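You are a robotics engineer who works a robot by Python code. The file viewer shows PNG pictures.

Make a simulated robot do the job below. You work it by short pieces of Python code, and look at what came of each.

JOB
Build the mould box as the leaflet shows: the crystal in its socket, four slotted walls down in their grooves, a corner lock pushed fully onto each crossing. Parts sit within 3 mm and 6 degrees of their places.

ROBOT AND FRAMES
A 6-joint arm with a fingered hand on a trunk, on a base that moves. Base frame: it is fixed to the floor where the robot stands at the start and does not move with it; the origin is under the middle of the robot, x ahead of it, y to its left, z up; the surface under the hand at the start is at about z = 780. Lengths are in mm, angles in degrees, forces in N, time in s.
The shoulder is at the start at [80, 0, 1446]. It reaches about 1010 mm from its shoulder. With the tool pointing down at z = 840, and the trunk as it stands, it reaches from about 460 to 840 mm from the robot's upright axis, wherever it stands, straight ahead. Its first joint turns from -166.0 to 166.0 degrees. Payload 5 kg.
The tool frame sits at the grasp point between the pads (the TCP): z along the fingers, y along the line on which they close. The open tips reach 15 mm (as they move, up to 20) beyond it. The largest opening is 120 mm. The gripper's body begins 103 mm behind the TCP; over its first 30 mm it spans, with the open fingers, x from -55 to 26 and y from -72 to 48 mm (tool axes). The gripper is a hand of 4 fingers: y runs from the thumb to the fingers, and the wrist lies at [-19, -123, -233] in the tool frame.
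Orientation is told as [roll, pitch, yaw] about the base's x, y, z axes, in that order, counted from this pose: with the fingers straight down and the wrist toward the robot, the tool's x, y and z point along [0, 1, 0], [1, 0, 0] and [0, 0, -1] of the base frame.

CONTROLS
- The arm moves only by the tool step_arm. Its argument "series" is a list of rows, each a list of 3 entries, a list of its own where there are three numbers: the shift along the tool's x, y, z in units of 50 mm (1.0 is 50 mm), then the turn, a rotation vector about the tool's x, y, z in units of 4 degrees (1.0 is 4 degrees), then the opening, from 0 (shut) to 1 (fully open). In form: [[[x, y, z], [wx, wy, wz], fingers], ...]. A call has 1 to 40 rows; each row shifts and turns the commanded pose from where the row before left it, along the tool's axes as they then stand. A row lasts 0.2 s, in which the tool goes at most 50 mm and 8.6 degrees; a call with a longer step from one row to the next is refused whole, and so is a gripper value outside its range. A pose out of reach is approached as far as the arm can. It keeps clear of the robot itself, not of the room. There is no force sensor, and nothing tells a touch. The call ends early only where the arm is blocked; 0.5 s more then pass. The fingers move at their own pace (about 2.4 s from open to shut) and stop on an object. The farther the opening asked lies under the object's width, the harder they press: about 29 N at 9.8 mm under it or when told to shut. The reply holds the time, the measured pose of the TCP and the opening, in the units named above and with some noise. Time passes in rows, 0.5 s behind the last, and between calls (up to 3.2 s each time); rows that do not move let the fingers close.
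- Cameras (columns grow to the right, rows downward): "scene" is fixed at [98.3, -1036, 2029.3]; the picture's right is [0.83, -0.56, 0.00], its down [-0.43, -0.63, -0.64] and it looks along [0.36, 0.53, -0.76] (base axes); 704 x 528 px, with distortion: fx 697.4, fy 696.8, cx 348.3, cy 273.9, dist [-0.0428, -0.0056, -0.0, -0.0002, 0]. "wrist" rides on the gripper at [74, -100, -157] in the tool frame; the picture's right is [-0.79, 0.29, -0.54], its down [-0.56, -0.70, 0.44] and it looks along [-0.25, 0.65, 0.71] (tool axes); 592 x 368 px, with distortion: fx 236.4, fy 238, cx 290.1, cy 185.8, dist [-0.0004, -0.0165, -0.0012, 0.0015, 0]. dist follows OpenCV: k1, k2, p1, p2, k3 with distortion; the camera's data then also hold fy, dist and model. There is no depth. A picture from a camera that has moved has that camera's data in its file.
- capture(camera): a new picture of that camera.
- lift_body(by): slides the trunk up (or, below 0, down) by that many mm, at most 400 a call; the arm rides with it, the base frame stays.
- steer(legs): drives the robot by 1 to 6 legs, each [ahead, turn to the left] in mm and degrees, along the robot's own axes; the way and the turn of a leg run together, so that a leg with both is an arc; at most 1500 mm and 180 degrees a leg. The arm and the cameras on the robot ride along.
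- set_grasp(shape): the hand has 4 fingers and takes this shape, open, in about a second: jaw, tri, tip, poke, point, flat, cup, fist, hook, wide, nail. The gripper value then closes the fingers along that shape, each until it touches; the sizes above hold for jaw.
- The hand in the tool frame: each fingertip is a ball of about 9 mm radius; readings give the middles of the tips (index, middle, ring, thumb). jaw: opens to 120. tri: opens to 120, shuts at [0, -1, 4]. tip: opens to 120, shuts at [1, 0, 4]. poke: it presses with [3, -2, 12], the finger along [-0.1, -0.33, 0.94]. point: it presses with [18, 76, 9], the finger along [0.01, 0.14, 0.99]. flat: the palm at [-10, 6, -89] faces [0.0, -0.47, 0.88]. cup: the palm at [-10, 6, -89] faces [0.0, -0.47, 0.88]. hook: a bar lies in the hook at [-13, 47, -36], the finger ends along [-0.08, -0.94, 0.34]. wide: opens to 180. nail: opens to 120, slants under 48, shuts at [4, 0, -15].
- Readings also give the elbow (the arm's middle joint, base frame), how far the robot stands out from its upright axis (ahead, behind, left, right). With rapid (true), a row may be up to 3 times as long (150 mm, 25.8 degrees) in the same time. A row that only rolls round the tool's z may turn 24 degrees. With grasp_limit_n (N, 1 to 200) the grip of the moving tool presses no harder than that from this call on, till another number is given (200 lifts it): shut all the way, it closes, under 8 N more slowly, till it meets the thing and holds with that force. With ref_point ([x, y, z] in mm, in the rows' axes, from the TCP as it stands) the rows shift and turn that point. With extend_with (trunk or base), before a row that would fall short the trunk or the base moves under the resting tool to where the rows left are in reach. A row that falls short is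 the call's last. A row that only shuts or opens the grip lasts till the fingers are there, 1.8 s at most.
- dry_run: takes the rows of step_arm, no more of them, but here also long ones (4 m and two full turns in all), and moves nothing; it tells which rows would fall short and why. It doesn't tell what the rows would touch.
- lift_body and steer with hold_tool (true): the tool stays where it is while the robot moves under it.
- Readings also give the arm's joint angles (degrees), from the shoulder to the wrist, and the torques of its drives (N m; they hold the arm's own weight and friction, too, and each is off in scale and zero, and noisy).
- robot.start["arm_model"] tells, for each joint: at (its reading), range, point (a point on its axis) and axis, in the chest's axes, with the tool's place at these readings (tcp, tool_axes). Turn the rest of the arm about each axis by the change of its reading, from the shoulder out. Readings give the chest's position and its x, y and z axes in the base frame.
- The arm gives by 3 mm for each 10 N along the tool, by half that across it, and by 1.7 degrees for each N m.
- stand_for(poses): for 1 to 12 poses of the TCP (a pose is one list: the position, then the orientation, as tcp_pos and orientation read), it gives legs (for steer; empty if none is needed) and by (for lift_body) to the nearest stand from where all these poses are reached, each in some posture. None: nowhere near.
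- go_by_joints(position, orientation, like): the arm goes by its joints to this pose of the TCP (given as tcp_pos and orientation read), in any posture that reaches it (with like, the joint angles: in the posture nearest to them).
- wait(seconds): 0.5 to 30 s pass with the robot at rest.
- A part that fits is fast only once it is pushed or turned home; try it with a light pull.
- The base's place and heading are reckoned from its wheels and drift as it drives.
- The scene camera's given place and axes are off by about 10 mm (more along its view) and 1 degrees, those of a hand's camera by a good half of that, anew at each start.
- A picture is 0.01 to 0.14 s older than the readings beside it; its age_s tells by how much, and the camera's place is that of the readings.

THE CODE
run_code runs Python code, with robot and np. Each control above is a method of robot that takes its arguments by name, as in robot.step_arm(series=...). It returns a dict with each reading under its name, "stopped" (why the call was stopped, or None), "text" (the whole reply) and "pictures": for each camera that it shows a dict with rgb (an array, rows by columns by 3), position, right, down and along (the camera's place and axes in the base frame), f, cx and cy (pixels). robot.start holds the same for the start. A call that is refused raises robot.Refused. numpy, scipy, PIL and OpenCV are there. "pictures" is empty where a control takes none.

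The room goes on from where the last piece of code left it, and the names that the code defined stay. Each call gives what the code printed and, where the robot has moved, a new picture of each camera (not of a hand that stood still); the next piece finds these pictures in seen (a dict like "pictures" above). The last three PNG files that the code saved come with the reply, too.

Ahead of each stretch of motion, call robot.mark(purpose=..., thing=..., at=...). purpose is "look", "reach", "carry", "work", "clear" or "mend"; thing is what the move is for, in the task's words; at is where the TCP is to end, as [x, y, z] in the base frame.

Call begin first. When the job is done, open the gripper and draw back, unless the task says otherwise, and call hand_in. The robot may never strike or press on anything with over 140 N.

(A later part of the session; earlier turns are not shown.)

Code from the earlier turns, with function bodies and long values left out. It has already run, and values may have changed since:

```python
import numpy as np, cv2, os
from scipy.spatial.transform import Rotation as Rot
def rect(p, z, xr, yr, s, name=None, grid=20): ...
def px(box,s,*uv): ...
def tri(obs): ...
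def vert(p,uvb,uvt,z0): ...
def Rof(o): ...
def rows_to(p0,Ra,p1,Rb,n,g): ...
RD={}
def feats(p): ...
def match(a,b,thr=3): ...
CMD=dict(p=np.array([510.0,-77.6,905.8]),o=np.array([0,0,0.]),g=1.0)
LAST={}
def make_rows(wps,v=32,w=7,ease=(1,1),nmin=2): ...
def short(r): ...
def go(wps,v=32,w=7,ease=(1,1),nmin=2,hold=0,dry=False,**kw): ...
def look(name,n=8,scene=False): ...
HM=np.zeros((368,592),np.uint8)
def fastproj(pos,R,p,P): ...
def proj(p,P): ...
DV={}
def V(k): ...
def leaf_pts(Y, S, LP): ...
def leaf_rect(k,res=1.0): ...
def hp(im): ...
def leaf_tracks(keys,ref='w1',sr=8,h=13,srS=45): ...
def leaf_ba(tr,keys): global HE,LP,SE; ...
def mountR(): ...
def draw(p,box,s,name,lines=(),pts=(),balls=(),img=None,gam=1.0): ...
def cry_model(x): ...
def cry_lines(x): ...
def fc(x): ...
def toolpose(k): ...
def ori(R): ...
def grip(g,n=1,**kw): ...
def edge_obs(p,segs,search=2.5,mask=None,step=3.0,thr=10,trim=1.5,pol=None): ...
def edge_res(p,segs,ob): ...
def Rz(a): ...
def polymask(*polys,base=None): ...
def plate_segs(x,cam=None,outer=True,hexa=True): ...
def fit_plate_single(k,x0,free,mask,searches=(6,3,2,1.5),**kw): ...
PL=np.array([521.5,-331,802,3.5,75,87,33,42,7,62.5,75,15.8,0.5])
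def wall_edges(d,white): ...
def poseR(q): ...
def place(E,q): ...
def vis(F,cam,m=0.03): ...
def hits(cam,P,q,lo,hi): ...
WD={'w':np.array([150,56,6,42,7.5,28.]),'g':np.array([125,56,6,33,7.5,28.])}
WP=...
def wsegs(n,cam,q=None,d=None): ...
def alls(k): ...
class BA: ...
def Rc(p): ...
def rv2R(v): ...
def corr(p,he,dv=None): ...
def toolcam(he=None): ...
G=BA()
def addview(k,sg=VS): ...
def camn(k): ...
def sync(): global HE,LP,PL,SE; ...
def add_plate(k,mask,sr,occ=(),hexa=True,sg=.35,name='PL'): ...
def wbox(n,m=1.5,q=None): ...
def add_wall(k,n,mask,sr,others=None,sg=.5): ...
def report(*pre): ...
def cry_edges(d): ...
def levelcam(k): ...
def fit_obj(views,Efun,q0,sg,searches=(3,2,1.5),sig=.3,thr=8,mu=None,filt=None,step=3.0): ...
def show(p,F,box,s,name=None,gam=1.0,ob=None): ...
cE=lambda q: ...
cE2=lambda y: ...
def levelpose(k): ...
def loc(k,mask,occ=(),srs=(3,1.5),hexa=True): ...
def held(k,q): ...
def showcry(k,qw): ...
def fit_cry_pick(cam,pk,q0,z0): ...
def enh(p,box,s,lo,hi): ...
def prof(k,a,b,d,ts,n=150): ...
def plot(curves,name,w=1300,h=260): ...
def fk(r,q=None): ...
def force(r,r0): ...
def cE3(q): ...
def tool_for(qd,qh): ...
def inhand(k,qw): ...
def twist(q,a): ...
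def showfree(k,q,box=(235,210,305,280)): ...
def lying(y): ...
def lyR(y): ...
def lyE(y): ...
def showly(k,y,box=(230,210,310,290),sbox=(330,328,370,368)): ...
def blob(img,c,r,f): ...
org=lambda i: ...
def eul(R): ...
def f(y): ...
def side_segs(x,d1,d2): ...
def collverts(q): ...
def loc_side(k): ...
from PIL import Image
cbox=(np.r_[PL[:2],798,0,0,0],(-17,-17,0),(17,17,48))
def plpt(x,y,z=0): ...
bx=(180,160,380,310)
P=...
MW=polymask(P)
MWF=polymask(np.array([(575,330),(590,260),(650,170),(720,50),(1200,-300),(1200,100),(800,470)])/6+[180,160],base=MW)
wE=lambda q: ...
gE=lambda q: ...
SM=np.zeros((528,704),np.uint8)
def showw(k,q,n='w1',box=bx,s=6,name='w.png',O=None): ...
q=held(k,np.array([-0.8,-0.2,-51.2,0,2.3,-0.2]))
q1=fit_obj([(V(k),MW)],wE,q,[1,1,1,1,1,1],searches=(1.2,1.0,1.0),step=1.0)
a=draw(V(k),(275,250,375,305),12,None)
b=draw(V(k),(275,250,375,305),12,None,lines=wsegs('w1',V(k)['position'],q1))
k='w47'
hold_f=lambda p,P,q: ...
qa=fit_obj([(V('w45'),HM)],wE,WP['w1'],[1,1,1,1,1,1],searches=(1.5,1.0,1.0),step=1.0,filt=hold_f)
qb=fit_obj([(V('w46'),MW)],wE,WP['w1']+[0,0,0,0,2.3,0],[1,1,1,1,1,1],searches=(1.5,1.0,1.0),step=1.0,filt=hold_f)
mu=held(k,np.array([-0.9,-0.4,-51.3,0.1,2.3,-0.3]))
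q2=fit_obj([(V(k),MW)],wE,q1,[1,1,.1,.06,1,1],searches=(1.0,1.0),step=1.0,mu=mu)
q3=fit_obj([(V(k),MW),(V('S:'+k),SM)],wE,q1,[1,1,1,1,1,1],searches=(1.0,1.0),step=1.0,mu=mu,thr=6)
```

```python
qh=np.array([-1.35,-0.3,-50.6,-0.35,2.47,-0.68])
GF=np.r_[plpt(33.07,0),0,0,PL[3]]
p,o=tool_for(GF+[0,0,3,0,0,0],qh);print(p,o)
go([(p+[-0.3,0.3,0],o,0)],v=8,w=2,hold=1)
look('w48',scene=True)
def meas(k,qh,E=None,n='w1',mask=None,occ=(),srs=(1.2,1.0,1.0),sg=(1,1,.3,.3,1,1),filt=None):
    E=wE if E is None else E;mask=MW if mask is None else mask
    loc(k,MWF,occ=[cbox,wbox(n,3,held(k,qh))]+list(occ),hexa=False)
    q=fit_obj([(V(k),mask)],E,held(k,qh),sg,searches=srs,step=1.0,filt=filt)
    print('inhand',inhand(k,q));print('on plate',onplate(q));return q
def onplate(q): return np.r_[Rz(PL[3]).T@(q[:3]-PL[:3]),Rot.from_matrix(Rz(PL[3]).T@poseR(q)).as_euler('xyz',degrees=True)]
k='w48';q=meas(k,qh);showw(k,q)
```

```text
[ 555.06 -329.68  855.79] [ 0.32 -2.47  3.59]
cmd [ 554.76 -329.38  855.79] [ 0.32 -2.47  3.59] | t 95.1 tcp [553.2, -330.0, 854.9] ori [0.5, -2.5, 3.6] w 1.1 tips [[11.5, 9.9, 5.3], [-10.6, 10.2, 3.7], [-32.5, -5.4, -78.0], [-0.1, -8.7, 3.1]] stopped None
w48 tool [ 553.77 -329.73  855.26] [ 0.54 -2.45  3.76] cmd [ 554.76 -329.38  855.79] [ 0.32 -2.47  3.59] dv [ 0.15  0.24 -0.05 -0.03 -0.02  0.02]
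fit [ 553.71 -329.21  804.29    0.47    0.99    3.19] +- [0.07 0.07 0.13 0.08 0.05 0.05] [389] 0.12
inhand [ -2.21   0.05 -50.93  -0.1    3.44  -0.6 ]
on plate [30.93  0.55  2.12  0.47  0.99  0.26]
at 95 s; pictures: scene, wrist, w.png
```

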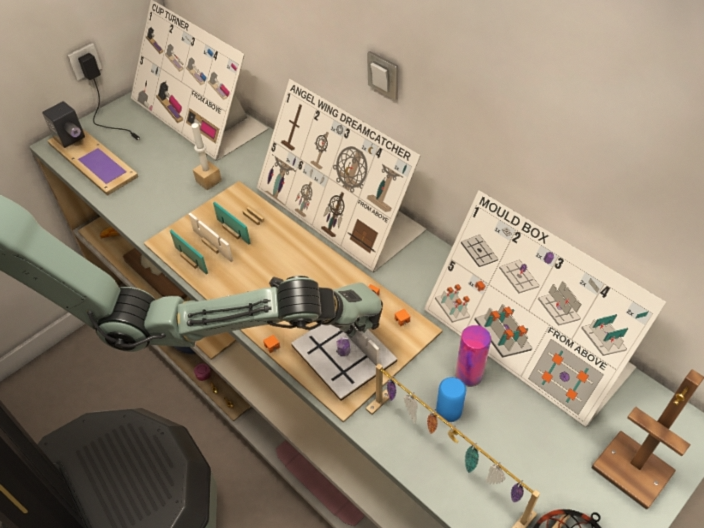

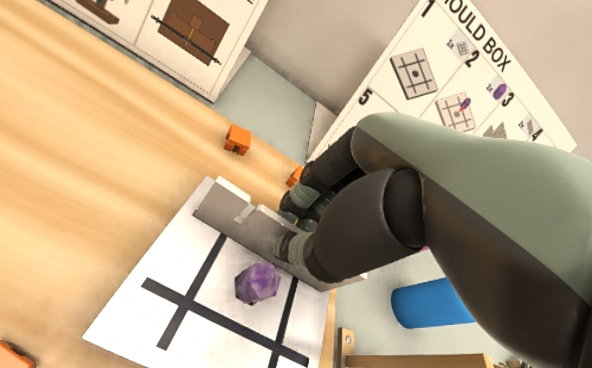

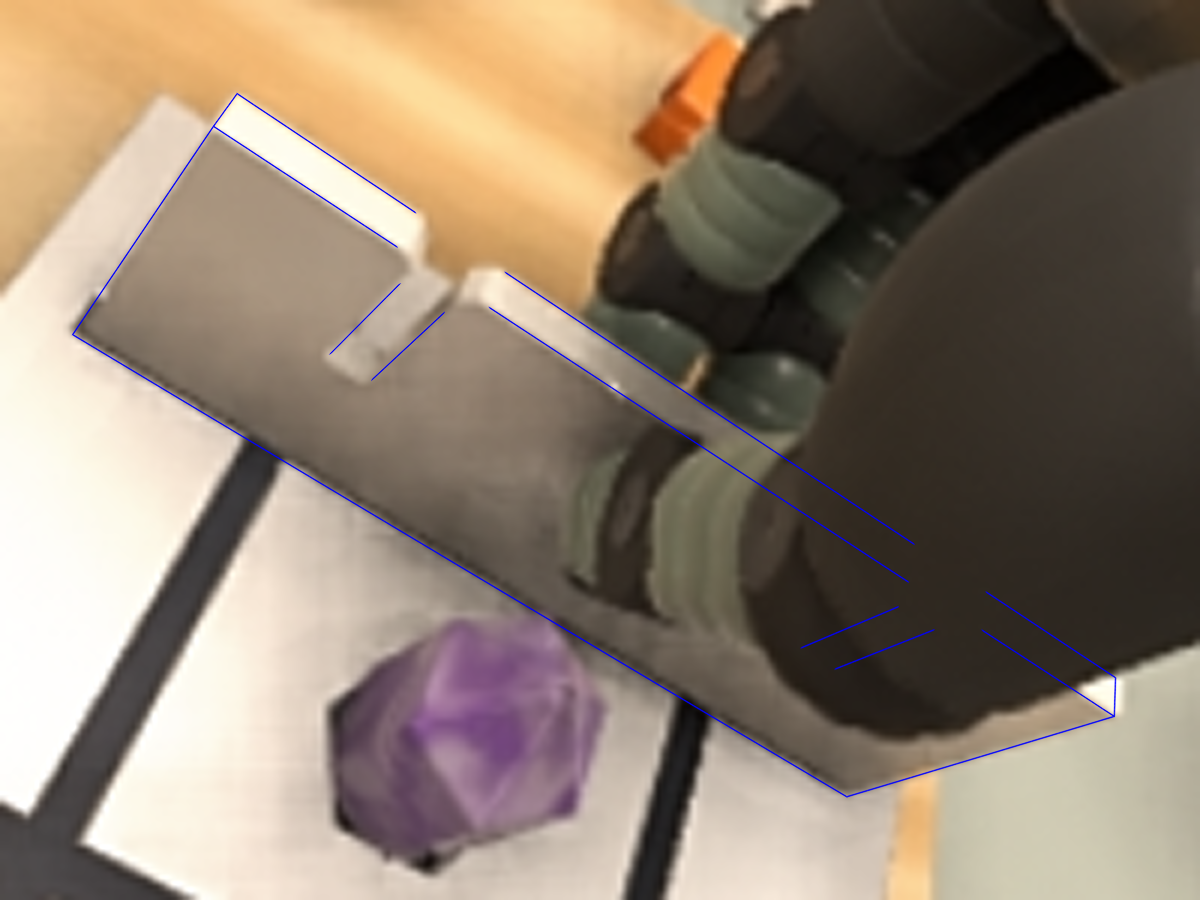

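```python
qq=held('w48',qh);print(onplate(qq))
def groove(x0,x1,y0,y1,z=0): 
    c=[plpt(x0,y0,z),plpt(x1,y0,z),plpt(x1,y1,z),plpt(x0,y1,z)];return np.array([(c[i],c[(i+1)%4]) for i in range(4)])
gl=groove(33.07-3.67,33.07+3.67,-75.94,75.94)
rows=[]
for box in [(186,200,236,240),(295,262,345,302)]:
    rows.append(np.hstack([draw(V('w47'),box,10,None),draw(V('w48'),box,10,None),draw(V('w48'),box,10,None,lines=np.concatenate([wsegs('w1',V('w48')['position'],qq),gl]))]))
Image.fromarray(np.vstack(rows)).save('w.png')
```

```text
[31.78  0.22  2.49  0.22  0.02  0.17]
at 95 s; pictures: w.png
```

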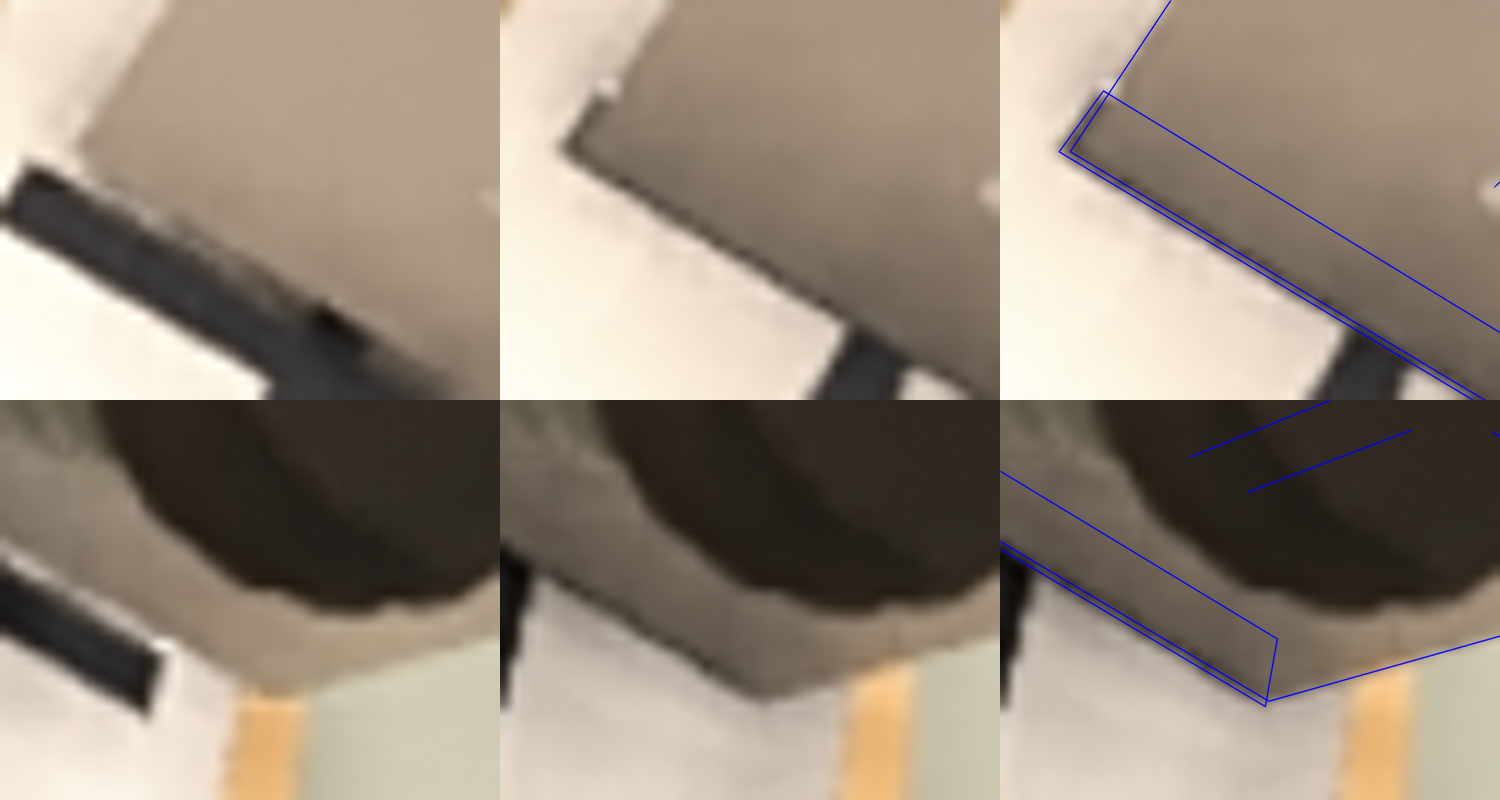

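```python
go([(CMD['p']+[1.7,-0.1,-1.0],CMD['o']+[-0.15,0,-0.15],0)],nmin=2,v=8)
look('w49')
def where(k,qh,n='w1',occ=(),mask=None):
    loc(k,MWF if mask is None else mask,occ=[cbox,wbox(n,3,held(k,qh))]+list(occ),hexa=False)
    q=held(k,qh);print('on plate',onplate(q));return q
q=where('w49',qh)
def ends(k,q,gl,n='w1',boxes=[(186,200,236,240),(295,262,345,302)],name='w.png'):
    Image.fromarray(np.vstack([np.hstack([draw(V(k),box,12,None),draw(V(k),box,12,None,lines=np.concatenate([wsegs(n,V(k)['position'],q),gl]))]) for box in boxes])).save(name)
ends('w49',q,gl)
```

```text
cmd [ 556.46 -329.48  854.79] [ 0.17 -2.47  3.44] | t 95.5 tcp [553.8, -330.3, 856.9] ori [0.5, -2.5, 3.6] w 1.4 tips [[11.5, 9.9, 5.3], [-10.6, 10.2, 3.7], [-32.5, -5.4, -78.0], [-0.1, -8.7, 3.1]] stopped None
w49 tool [ 555.14 -329.7   855.16] [ 0.58 -2.49  3.77] cmd [ 556.46 -329.48  854.79] [ 0.17 -2.47  3.44] dv [ 0.23  0.05  0.53  0.   -0.01 -0.01]
on plate [33.18  0.2   2.4   0.26 -0.01  0.19]
at 96 s; pictures: scene, wrist, w.png
```

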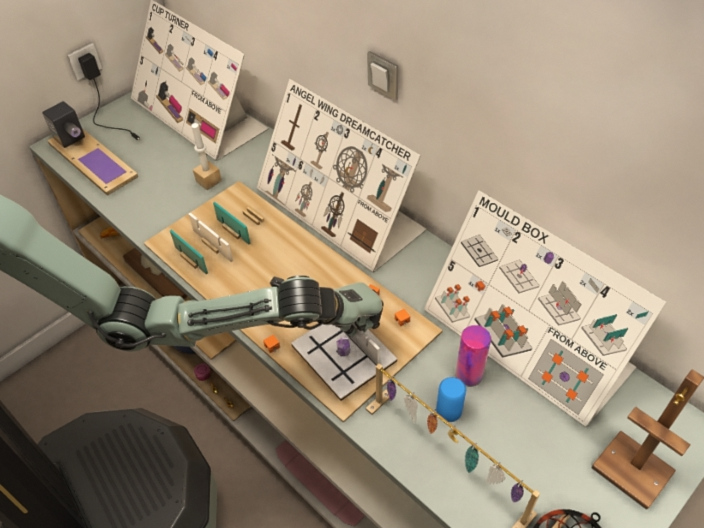

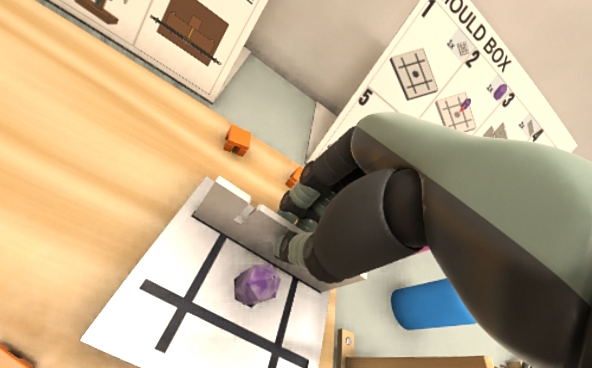

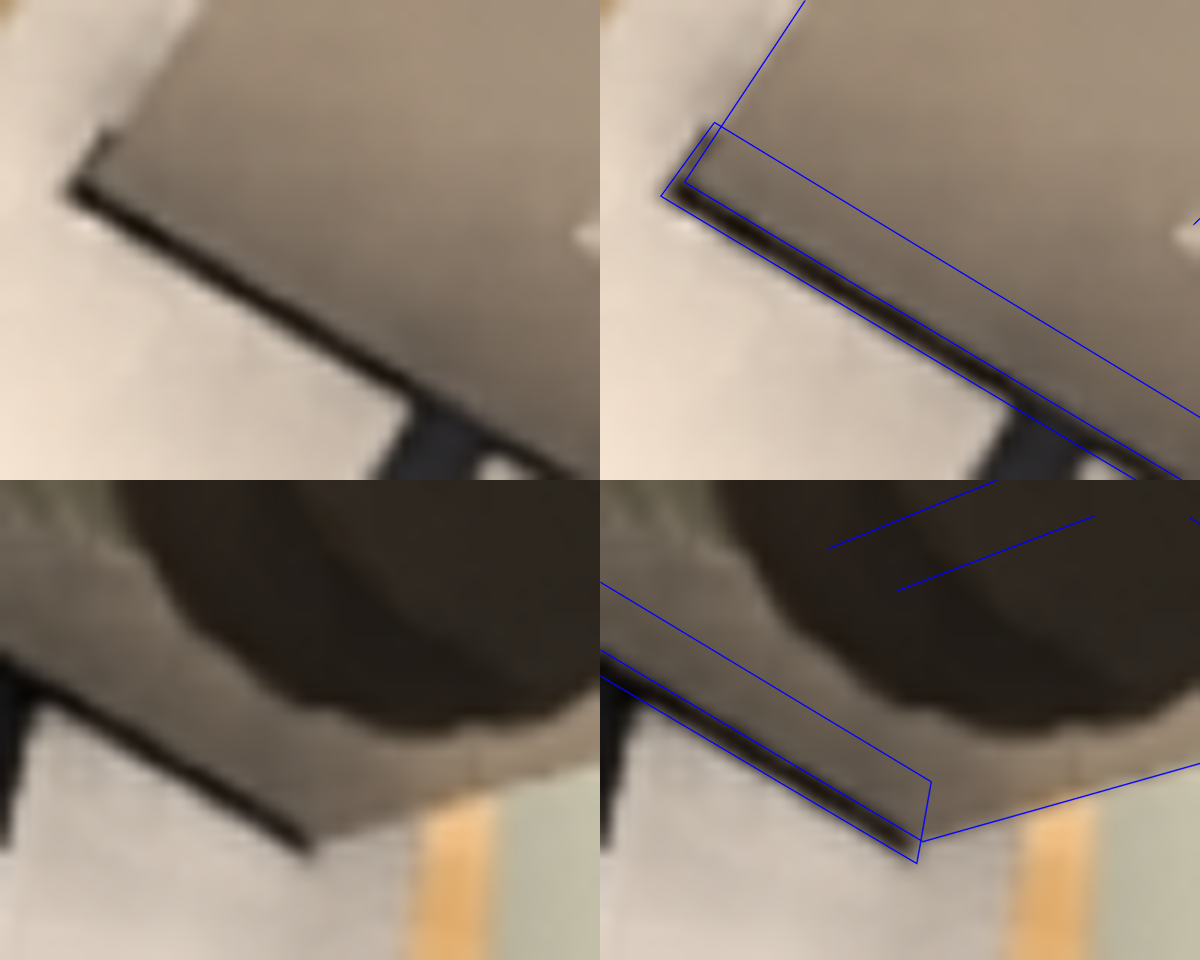

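```python
go([(CMD['p']+[-0.1,0,-8.5],CMD['o']+[0,0,-0.05],0)],nmin=4,v=4)
look('w50',scene=True)
print('F',force(LAST['r'],RD['w49']))
q=where('w50',qh);ends('w50',q,gl);showw('w50',q,name='w2.png')
```

```text
cmd [ 556.36 -329.48  846.29] [ 0.17 -2.47  3.39] | t 96.6 tcp [556.4, -329.0, 848.7] ori [0.4, -2.6, 3.7] w 1.4 tips [[11.5, 9.9, 5.3], [-10.6, 10.2, 3.7], [-32.5, -5.4, -78.0], [-0.1, -8.7, 3.1]] stopped None
F [0.94 0.28 4.27]
w50 tool [ 555.8  -329.04  849.21] [ 0.4  -2.57  3.72] cmd [ 556.36 -329.48  846.29] [ 0.17 -2.47  3.39] dv [-0.89 -0.3  -0.5  -0.01  0.07  0.1 ]
on plate [33.92  0.7  -3.59  0.08 -0.09  0.13]
at 97 s; pictures: scene, wrist, w.png, w2.png
```

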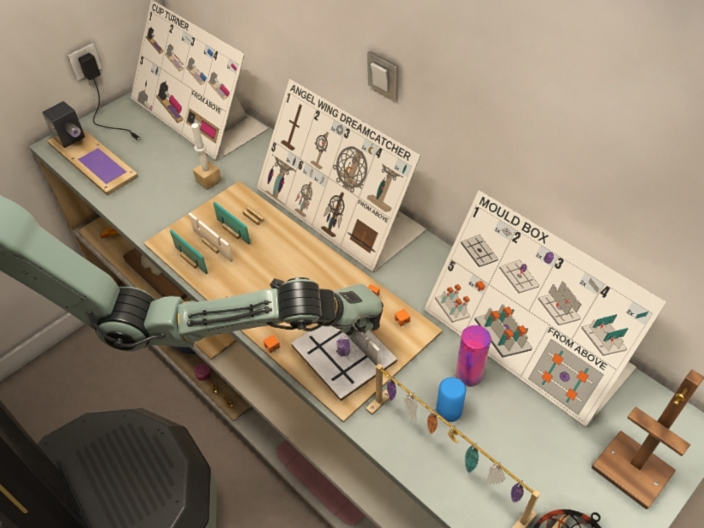

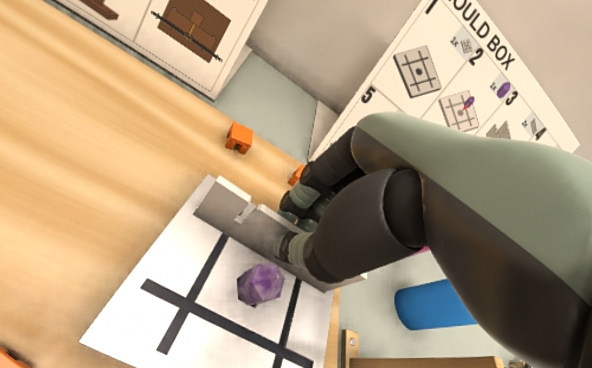

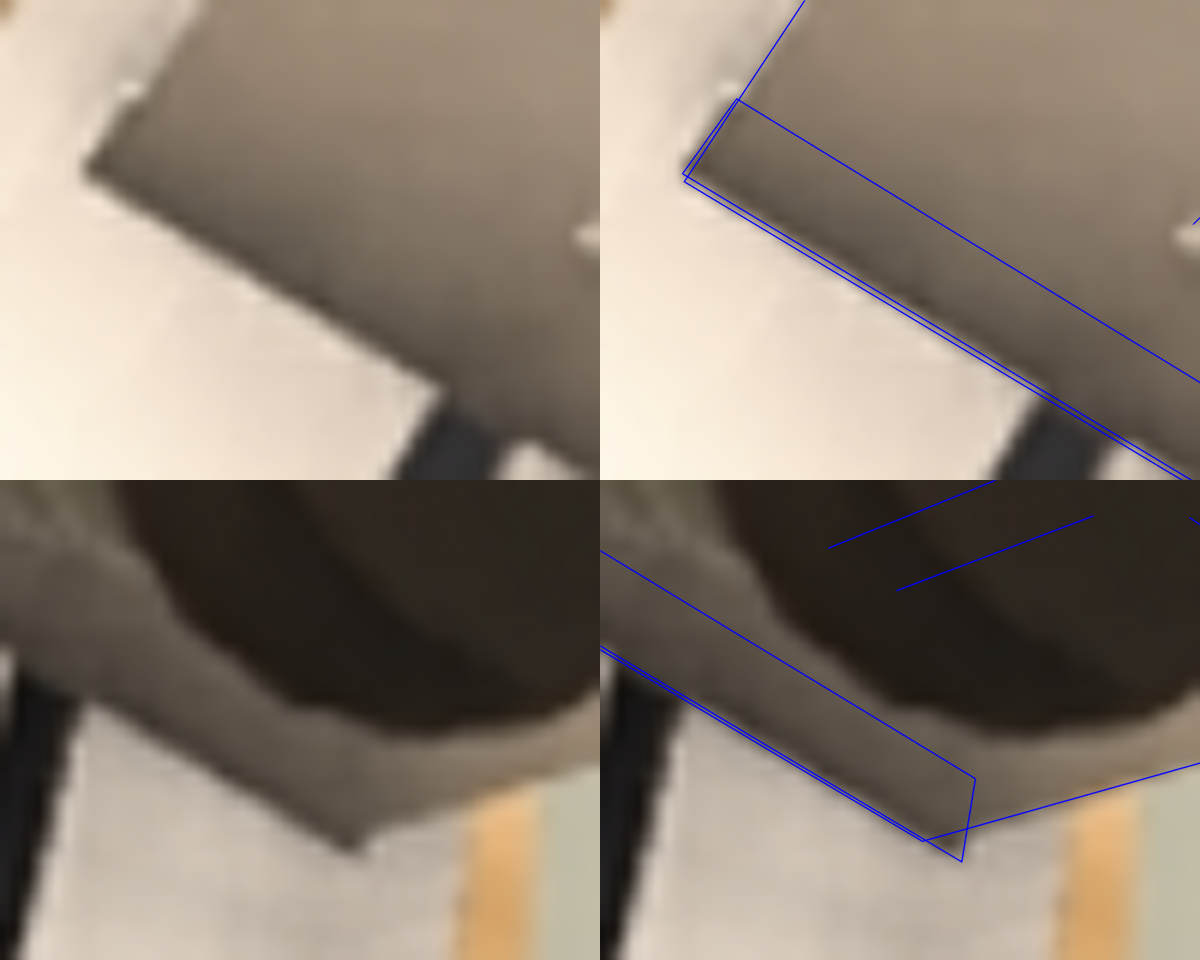

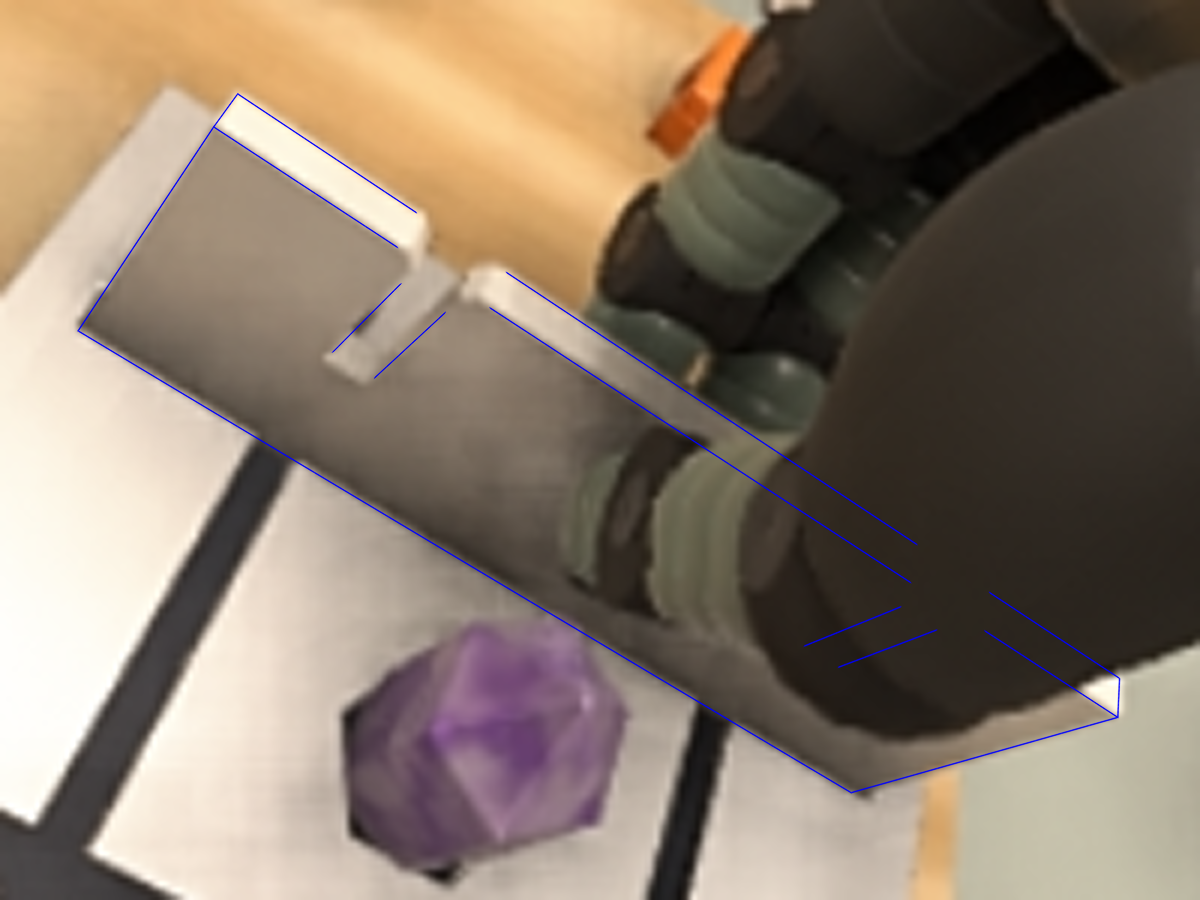

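```python
robot.mark(purpose='work',thing='white slotted wall',at=[555.8,-329.5,849])
go([(CMD['p']+[-0.5,-0.3,-5],CMD['o'],0)],nmin=2,v=4)
look('w51');print('F',force(LAST['r'],RD['w49']));q=where('w51',qh)
qf=fit_obj([(V('w51'),MW)],lambda q:wE(q)[[i for i,e in enumerate(wall_edges(WD['w'],True)) if max(e[0][2],e[1][2])>1]],q,[1,1,1,.5,.5,.5],searches=(1.2,1.0),step=1.0);print(onplate(qf))
go([(CMD['p']+[0,0,10],CMD['o'],0)],nmin=3,v=4)
look('w52');print('F',force(LAST['r'],RD['w49']));q=where('w52',qh)
ends('w52',q,gl)
```

```text
cmd [ 555.86 -329.78  841.29] [ 0.17 -2.47  3.39] | t 97.3 tcp [556.4, -329.0, 848.4] ori [0.3, -2.8, 3.7] w 1.5 tips [[11.5, 9.9, 5.3], [-10.6, 10.2, 3.7], [-32.5, -5.4, -78.0], [-0.1, -8.7, 3.1]] stopped None
F [ 1.39 -0.31 10.61]
w51 tool [ 555.71 -329.05  849.02] [ 0.32 -2.91  3.75] cmd [ 555.86 -329.78  841.29] [ 0.17 -2.47  3.39] dv [ 1.05  0.09  0.86  0.04 -0.08 -0.03]
on plate [34.16  0.59 -3.73  0.   -0.44  0.16]
fit [ 556.33 -329.04  798.91   -0.21    0.45    2.89] +- [0.19 0.08 0.16 0.11 0.18 0.08] [254] 0.07
[33.55  0.57 -3.23 -0.21  0.45 -0.03]
cmd [ 555.86 -329.78  851.29] [ 0.17 -2.47  3.39] | t 98.6 tcp [555.4, -328.7, 849.9] ori [0.2, -2.6, 3.4] w 1.4 tips [[11.5, 9.9, 5.3], [-10.6, 10.2, 3.7], [-32.5, -5.4, -78.0], [-0.1, -8.7, 3.1]] stopped None
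F [ 1.58 -1.19 -2.06]
w52 tool [ 555.26 -330.05  850.1 ] [ 0.29 -2.54  3.46] cmd [ 555.86 -329.78  851.29] [ 0.17 -2.47  3.39] dv [ 0.12  0.08 -1.    0.03  0.01 -0.02]
on plate [33.34 -0.41 -2.66 -0.03 -0.07 -0.13]
at 99 s; pictures: scene, wrist, w.png
```

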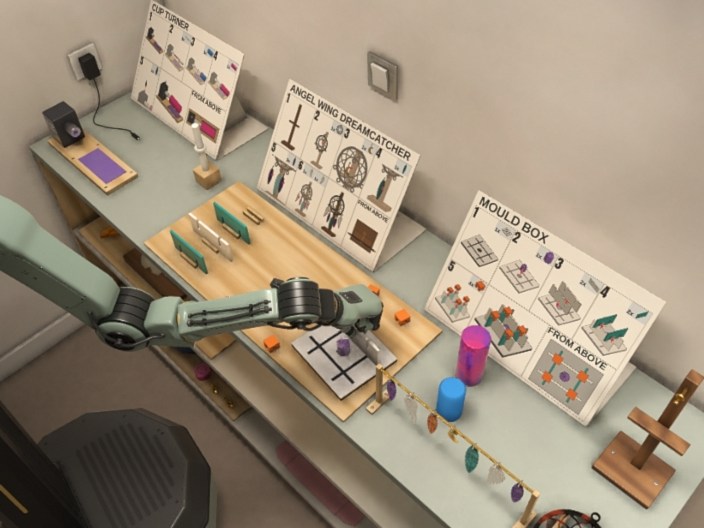

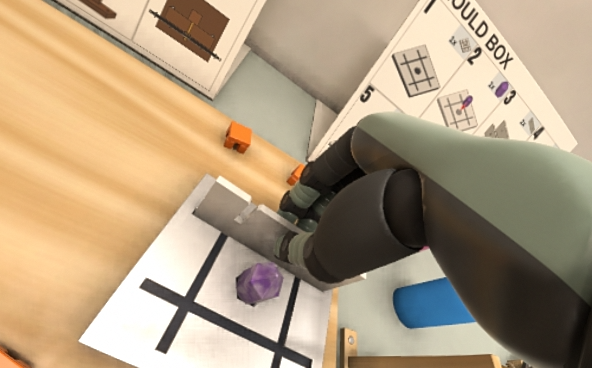

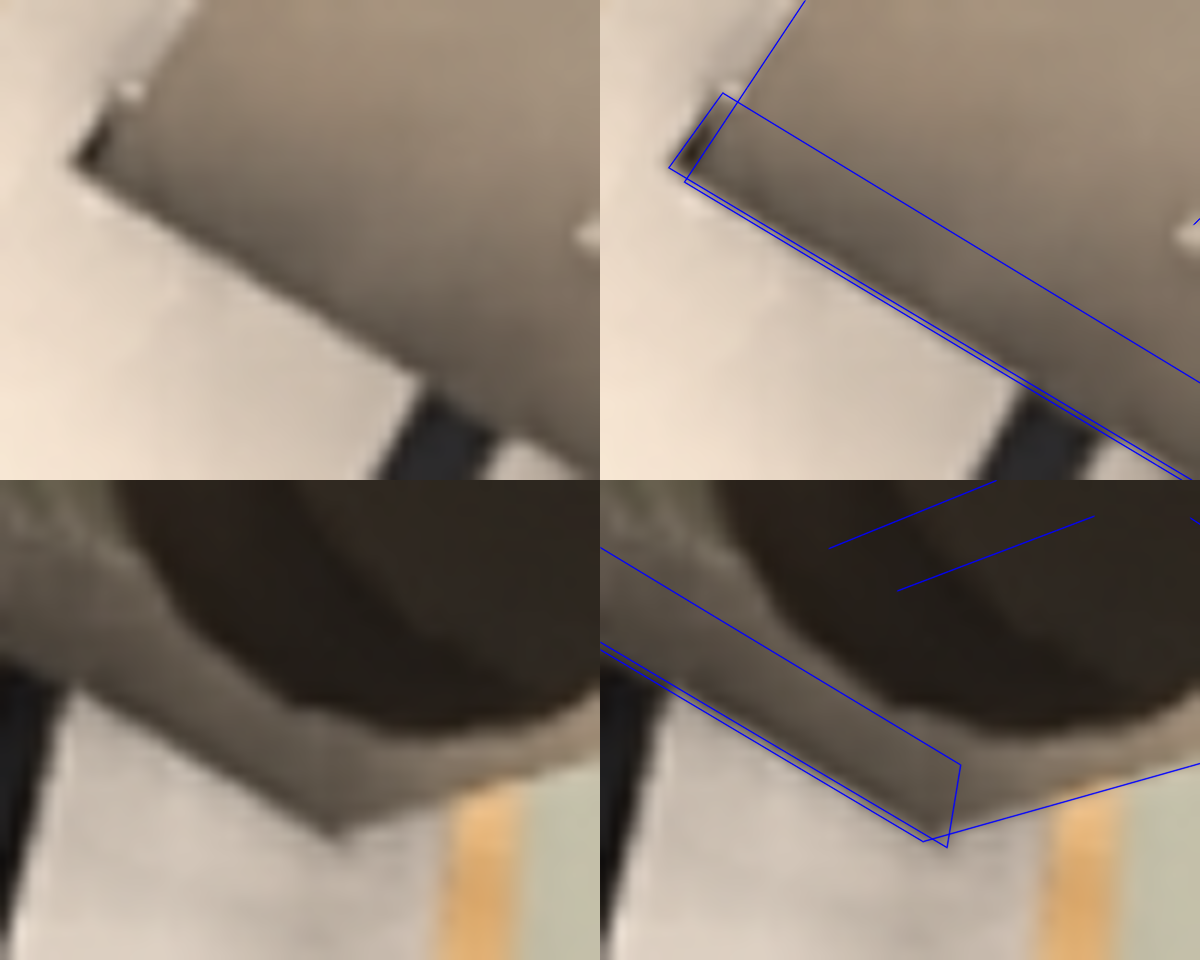

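```python
robot.mark(purpose='clear',thing='white slotted wall',at=[555.8,-329.6,885])
go([(CMD['p']+[0,0.2,-3.3],CMD['o'],0)],nmin=1,v=4,ease=(0,0))
grip(0.115)
go([((555.8,-329.6,866),CMD['o'],0.13),((555.3,-328,886),(0,-2,3.5),0.2)],v=14,ease=(1,0))
look('w53',scene=True)
k='w53'
draw(V(k),(150,150,400,368),5,'w.png',lines=wsegs('w1',V(k)['position'],GF+[0,0,-4,0,0,0]))
draw(V('S:'+k),(300,295,405,400),9,'s.png',lines=wsegs('w1',V('S:'+k)['position'],GF+[0,0,-4,0,0,0]));
```

```text
cmd [ 555.86 -329.58  847.99] [ 0.17 -2.47  3.39] | t 99.1 tcp [554.6, -330.2, 849.6] ori [0.0, -2.7, 3.3] w 1.4 tips [[11.5, 9.9, 5.3], [-10.6, 10.2, 3.7], [-32.5, -5.4, -78.0], [-0.1, -8.7, 3.1]] stopped None
t 100.6 tcp [554.8, -330.0, 846.8] ori [0.1, -2.6, 3.4] w 14.4 tips [[11.3, 16.1, 5.3], [-11.4, 16.4, 4.3], [-33.5, -7.6, -65.5], [-0.1, -16.8, 4.1]] stopped None
cmd [ 555.3 -328.   886. ] [-0.  -2.   3.5] | t 101.8 tcp [554.2, -328.5, 886.9] ori [-0.1, -2.0, 3.4] w 22.8 tips [[11.7, 20.6, 4.5], [-11.3, 20.0, 3.8], [-33.1, -8.3, -64.3], [0.7, -22.0, 3.9]] stopped None
at 102 s; pictures: scene, wrist, w.png, s.png
```

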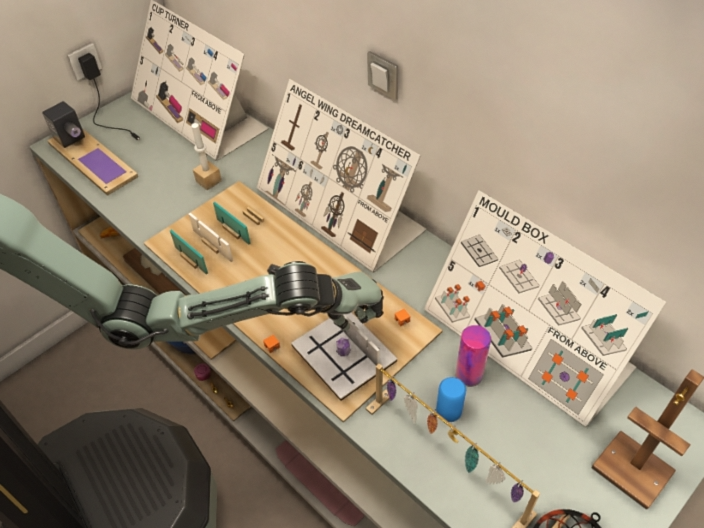

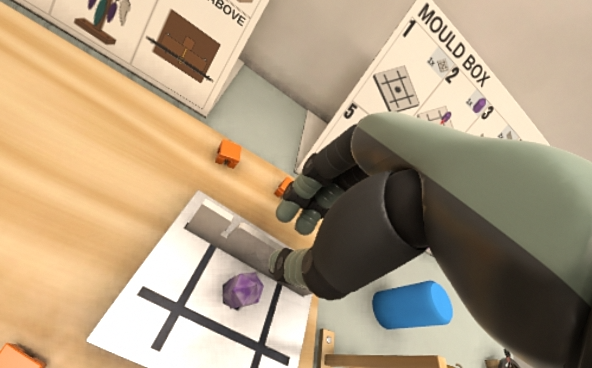

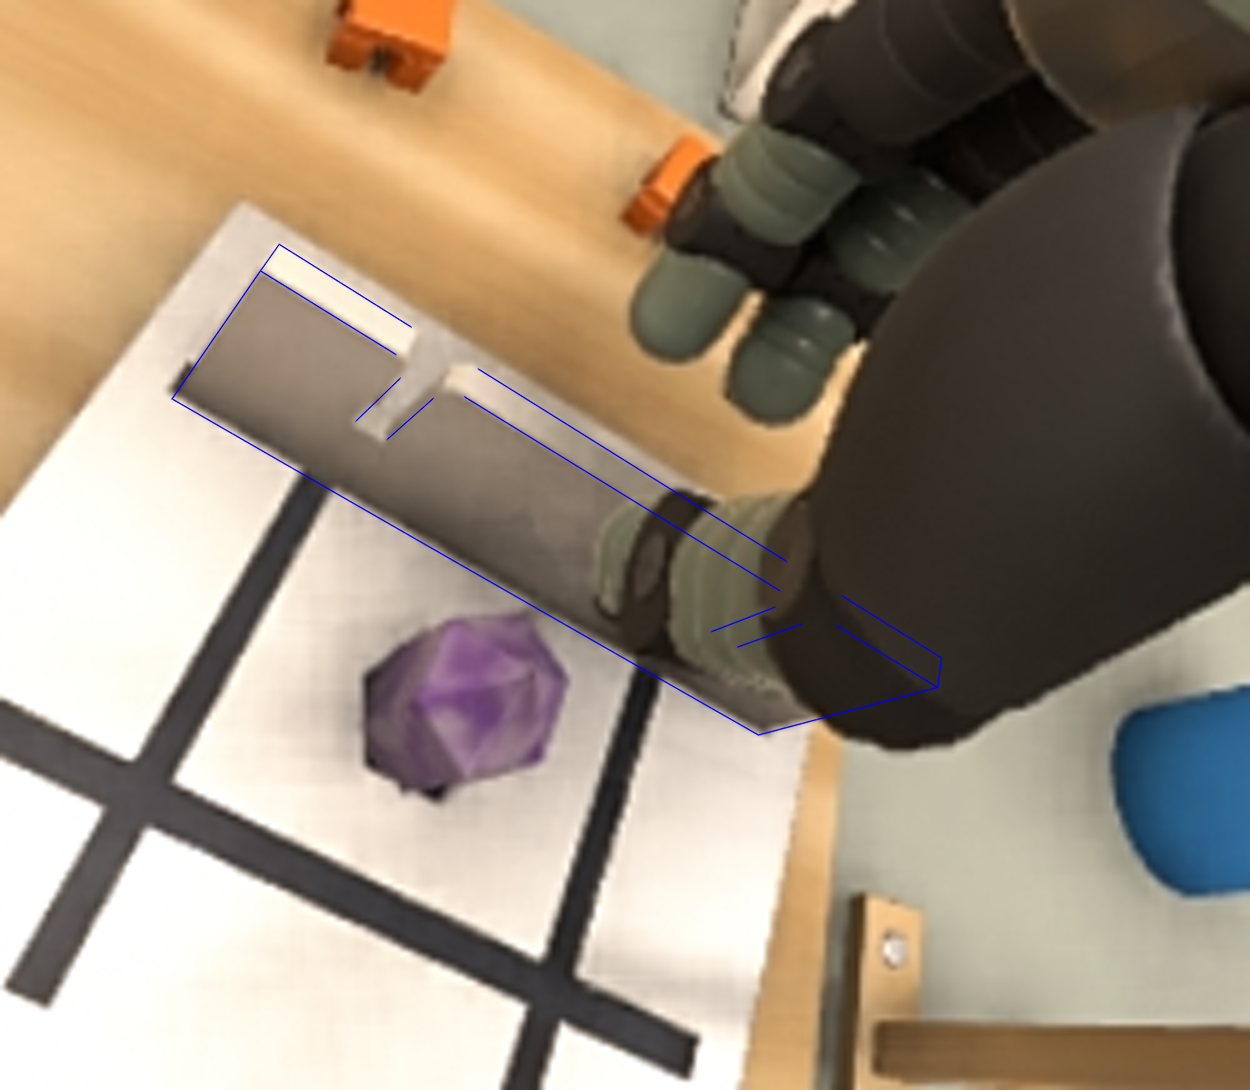

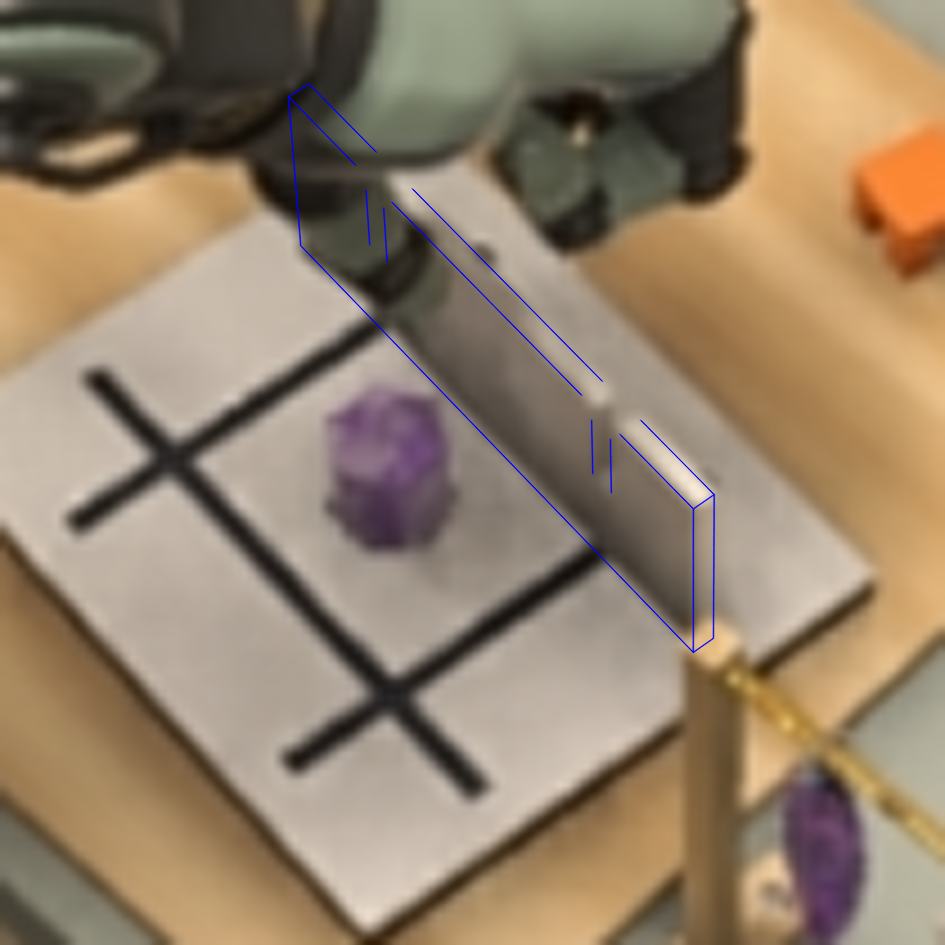

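```python
PW={'w1':GF+[0,0,-4,0,0,0]}
q=WP['w2'];tgt=np.array([q[0],q[1],840.])
robot.mark(purpose='reach',thing='white slotted wall',at=tgt.tolist())
go([((515,-140,905),6.5,0.24),((452,80,888),9.6,0.25),((q[0],q[1],864),9.84,0.25),(tgt,9.84,0.25)],v=36)
look('w54')
k='w54'
print(inhand(k,WP['w2']))
hold_f2=lambda p,P,q:~hits(p['position'],P,WP['w2'],(-14,-33,-1),(14,33,9))
qa=fit_obj([(V(k),HM)],wE,WP['w2'],[2,2,2,1,1,1],searches=(2.5,1.5,1.0),step=1.0,filt=hold_f2);qi=inhand(k,qa);print(qi)
showw(k,qa)
if abs(qi[0])<2.5 and abs(qi[1])<4:
    grip(0.0,grasp_limit_n=25);look('w55')
    qb=fit_obj([(V('w55'),MW)],wE,held('w55',qh),[1,1,1,1,1,1],searches=(2,1.5,1.0,1.0),step=1.0,filt=hold_f2);print('w55',inhand('w55',qb));showw('w55',qb,name='w2.png')
```

```text
cmd [445.35 115.73 840.  ] [0.   0.   9.84] | t 105.6 tcp [447.6, 116.2, 840.6] ori [-0.1, -0.2, 9.7] w 29.9 tips [[10.7, 24.0, 4.7], [-10.6, 24.4, 4.6], [-33.1, -8.3, -64.3], [-0.2, -25.0, 3.9]] stopped None
[ -1.94   0.24 -53.63   0.12   0.07   0.07]
fit [444.72 116.17 790.59  -0.06  -0.4    9.87] +- [0.18 0.1  0.36 0.11 0.08 0.12] [188] 0.06
[ -2.49   0.77 -51.12   0.06  -0.36   0.09]
t 107.5 tcp [447.7, 115.9, 840.8] ori [-0.1, -0.3, 9.7] w 2.5 tips [[12.9, 8.0, 6.2], [-12.3, 7.0, 3.8], [-33.2, -8.1, -70.6], [-0.3, -11.1, 3.0]] stopped None
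fit [444.58 115.83 790.34  -0.21   2.06  10.24] +- [0.08 0.06 0.17 0.08 0.06 0.05] [315] 0.09
w55 [ -2.74   0.78 -51.48  -0.14   2.2    0.48]
at 107 s; pictures: scene, wrist, w.png, w2.png
```

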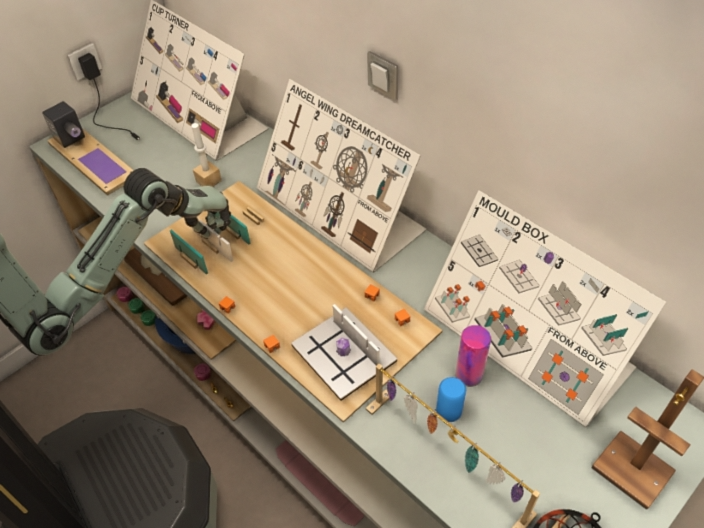

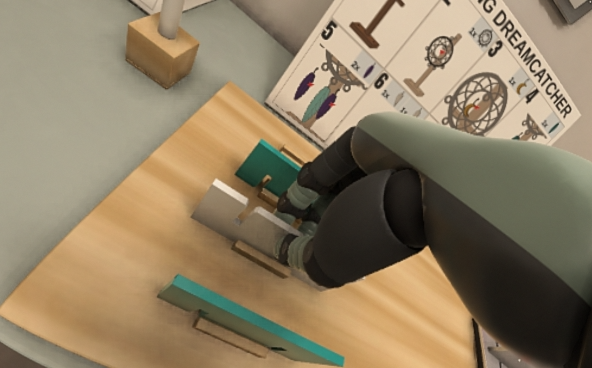

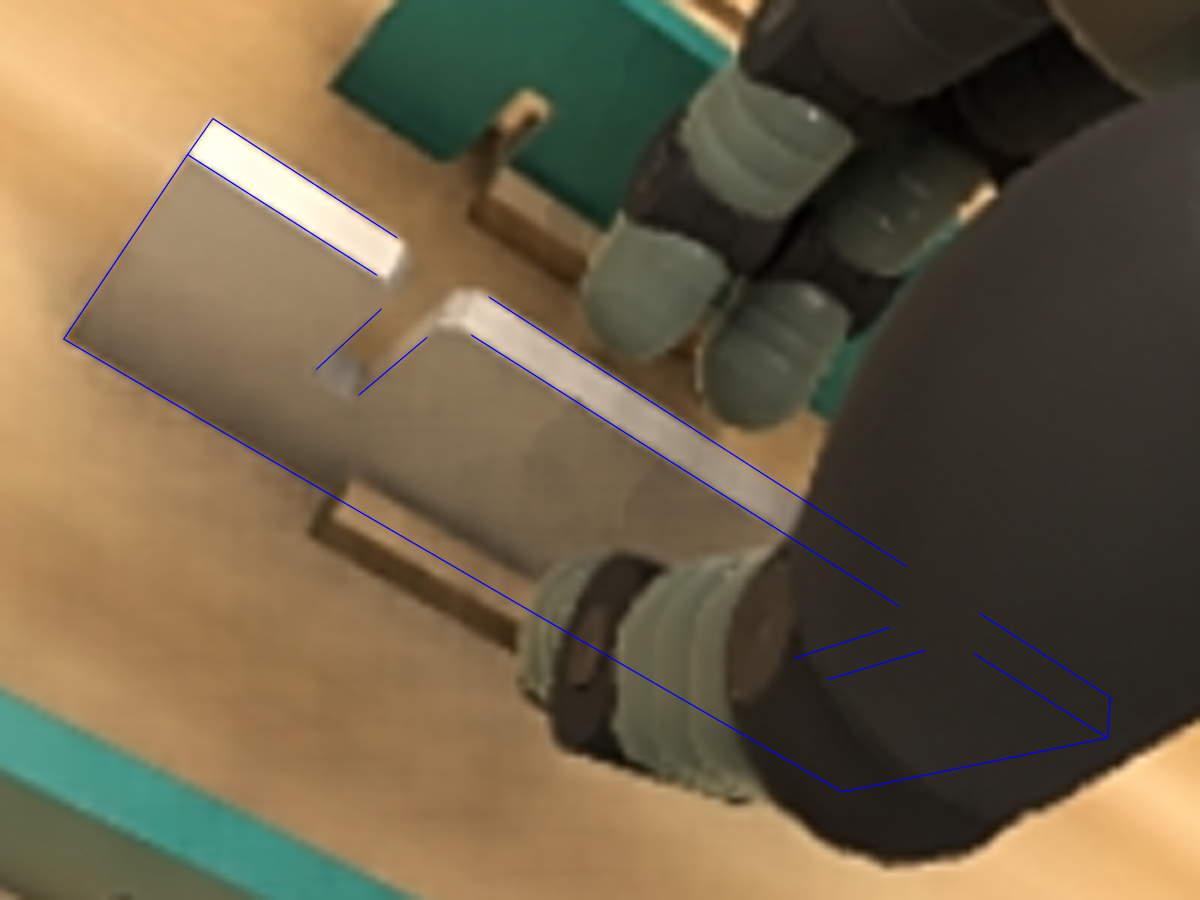

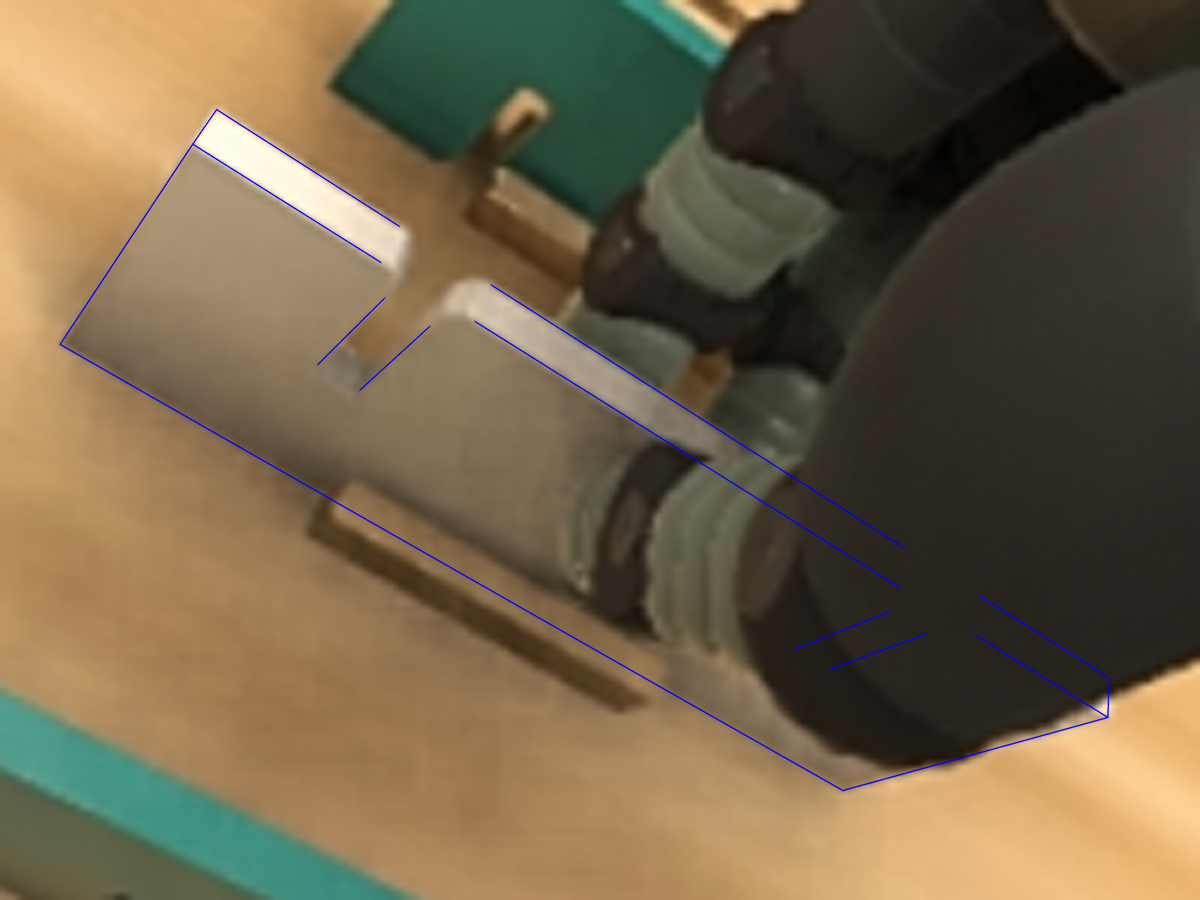

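```python
qh=inhand('w55',qb)
GN=np.r_[plpt(-33.07,0),0,0,PL[3]]
p,o=tool_for(GN+[0,0,11,0,0,0],qh);print(p,o)
robot.mark(purpose='carry',thing='white slotted wall',at=(p-[0,0,15]).round(1).tolist())
s=CMD['p'].copy()
go([(s+[0.5,0,26],9.84,0),(s+[4,-28,55],(0,-0.3,9.4),0),((470,-150,912),(0,-1.5,5),0),(p+[-1.5,20,32],o,0),(p,o,0)],v=32,hold=1)
look('w56',scene=True)
k='w56';w1box=wbox('w1',2,PW['w1'])
MW2=polymask(np.array([(556,590),(566,490),(645,435),(715,440),(785,445),(825,300),(900,150),(1200,40),(2500,40),(2500,1250),(1900,1250),(1400,620),(1200,680),(1060,740),(930,780),(820,755),(720,675),(620,640)])/6+[180,160])
MWF=polymask(np.array([(550,330),(575,240),(630,160),(710,40),(1200,-300),(1200,100),(800,470)])/6+[180,160],base=MW|MW2)
q=meas(k,qh,mask=MW|MW2,occ=[w1box],srs=(1.5,1.2,1.0));showw(k,q)
```

```text
[ 490.61 -333.9   864.7 ] [ 0.15 -2.2   2.44]
cmd [ 490.61 -333.9   864.7 ] [ 0.15 -2.2   2.44] | t 112.0 tcp [490.4, -332.2, 865.0] ori [0.2, -2.5, 2.6] w 2.1 tips [[8.4, 8.2, 4.5], [-11.4, 8.4, 4.0], [-32.7, -5.4, -77.7], [-1.0, -10.5, 2.5]] stopped None
w56 tool [ 491.12 -332.56  865.4 ] [ 0.19 -2.39  2.58] cmd [ 490.61 -333.9   864.7 ] [ 0.15 -2.2   2.44] dv [ 0.82  0.16  0.05 -0.04  0.    0.04]
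fit [ 489.48 -332.33  813.54    0.17    1.57    2.82] +- [0.09 0.06 0.17 0.08 0.06 0.05] [357] 0.12
inhand [ -3.78   0.12 -51.75  -0.01   3.96   0.22]
on plate [-33.34   0.68  11.41   0.17   1.57  -0.1 ]
at 112 s; pictures: scene, wrist, w.png
```

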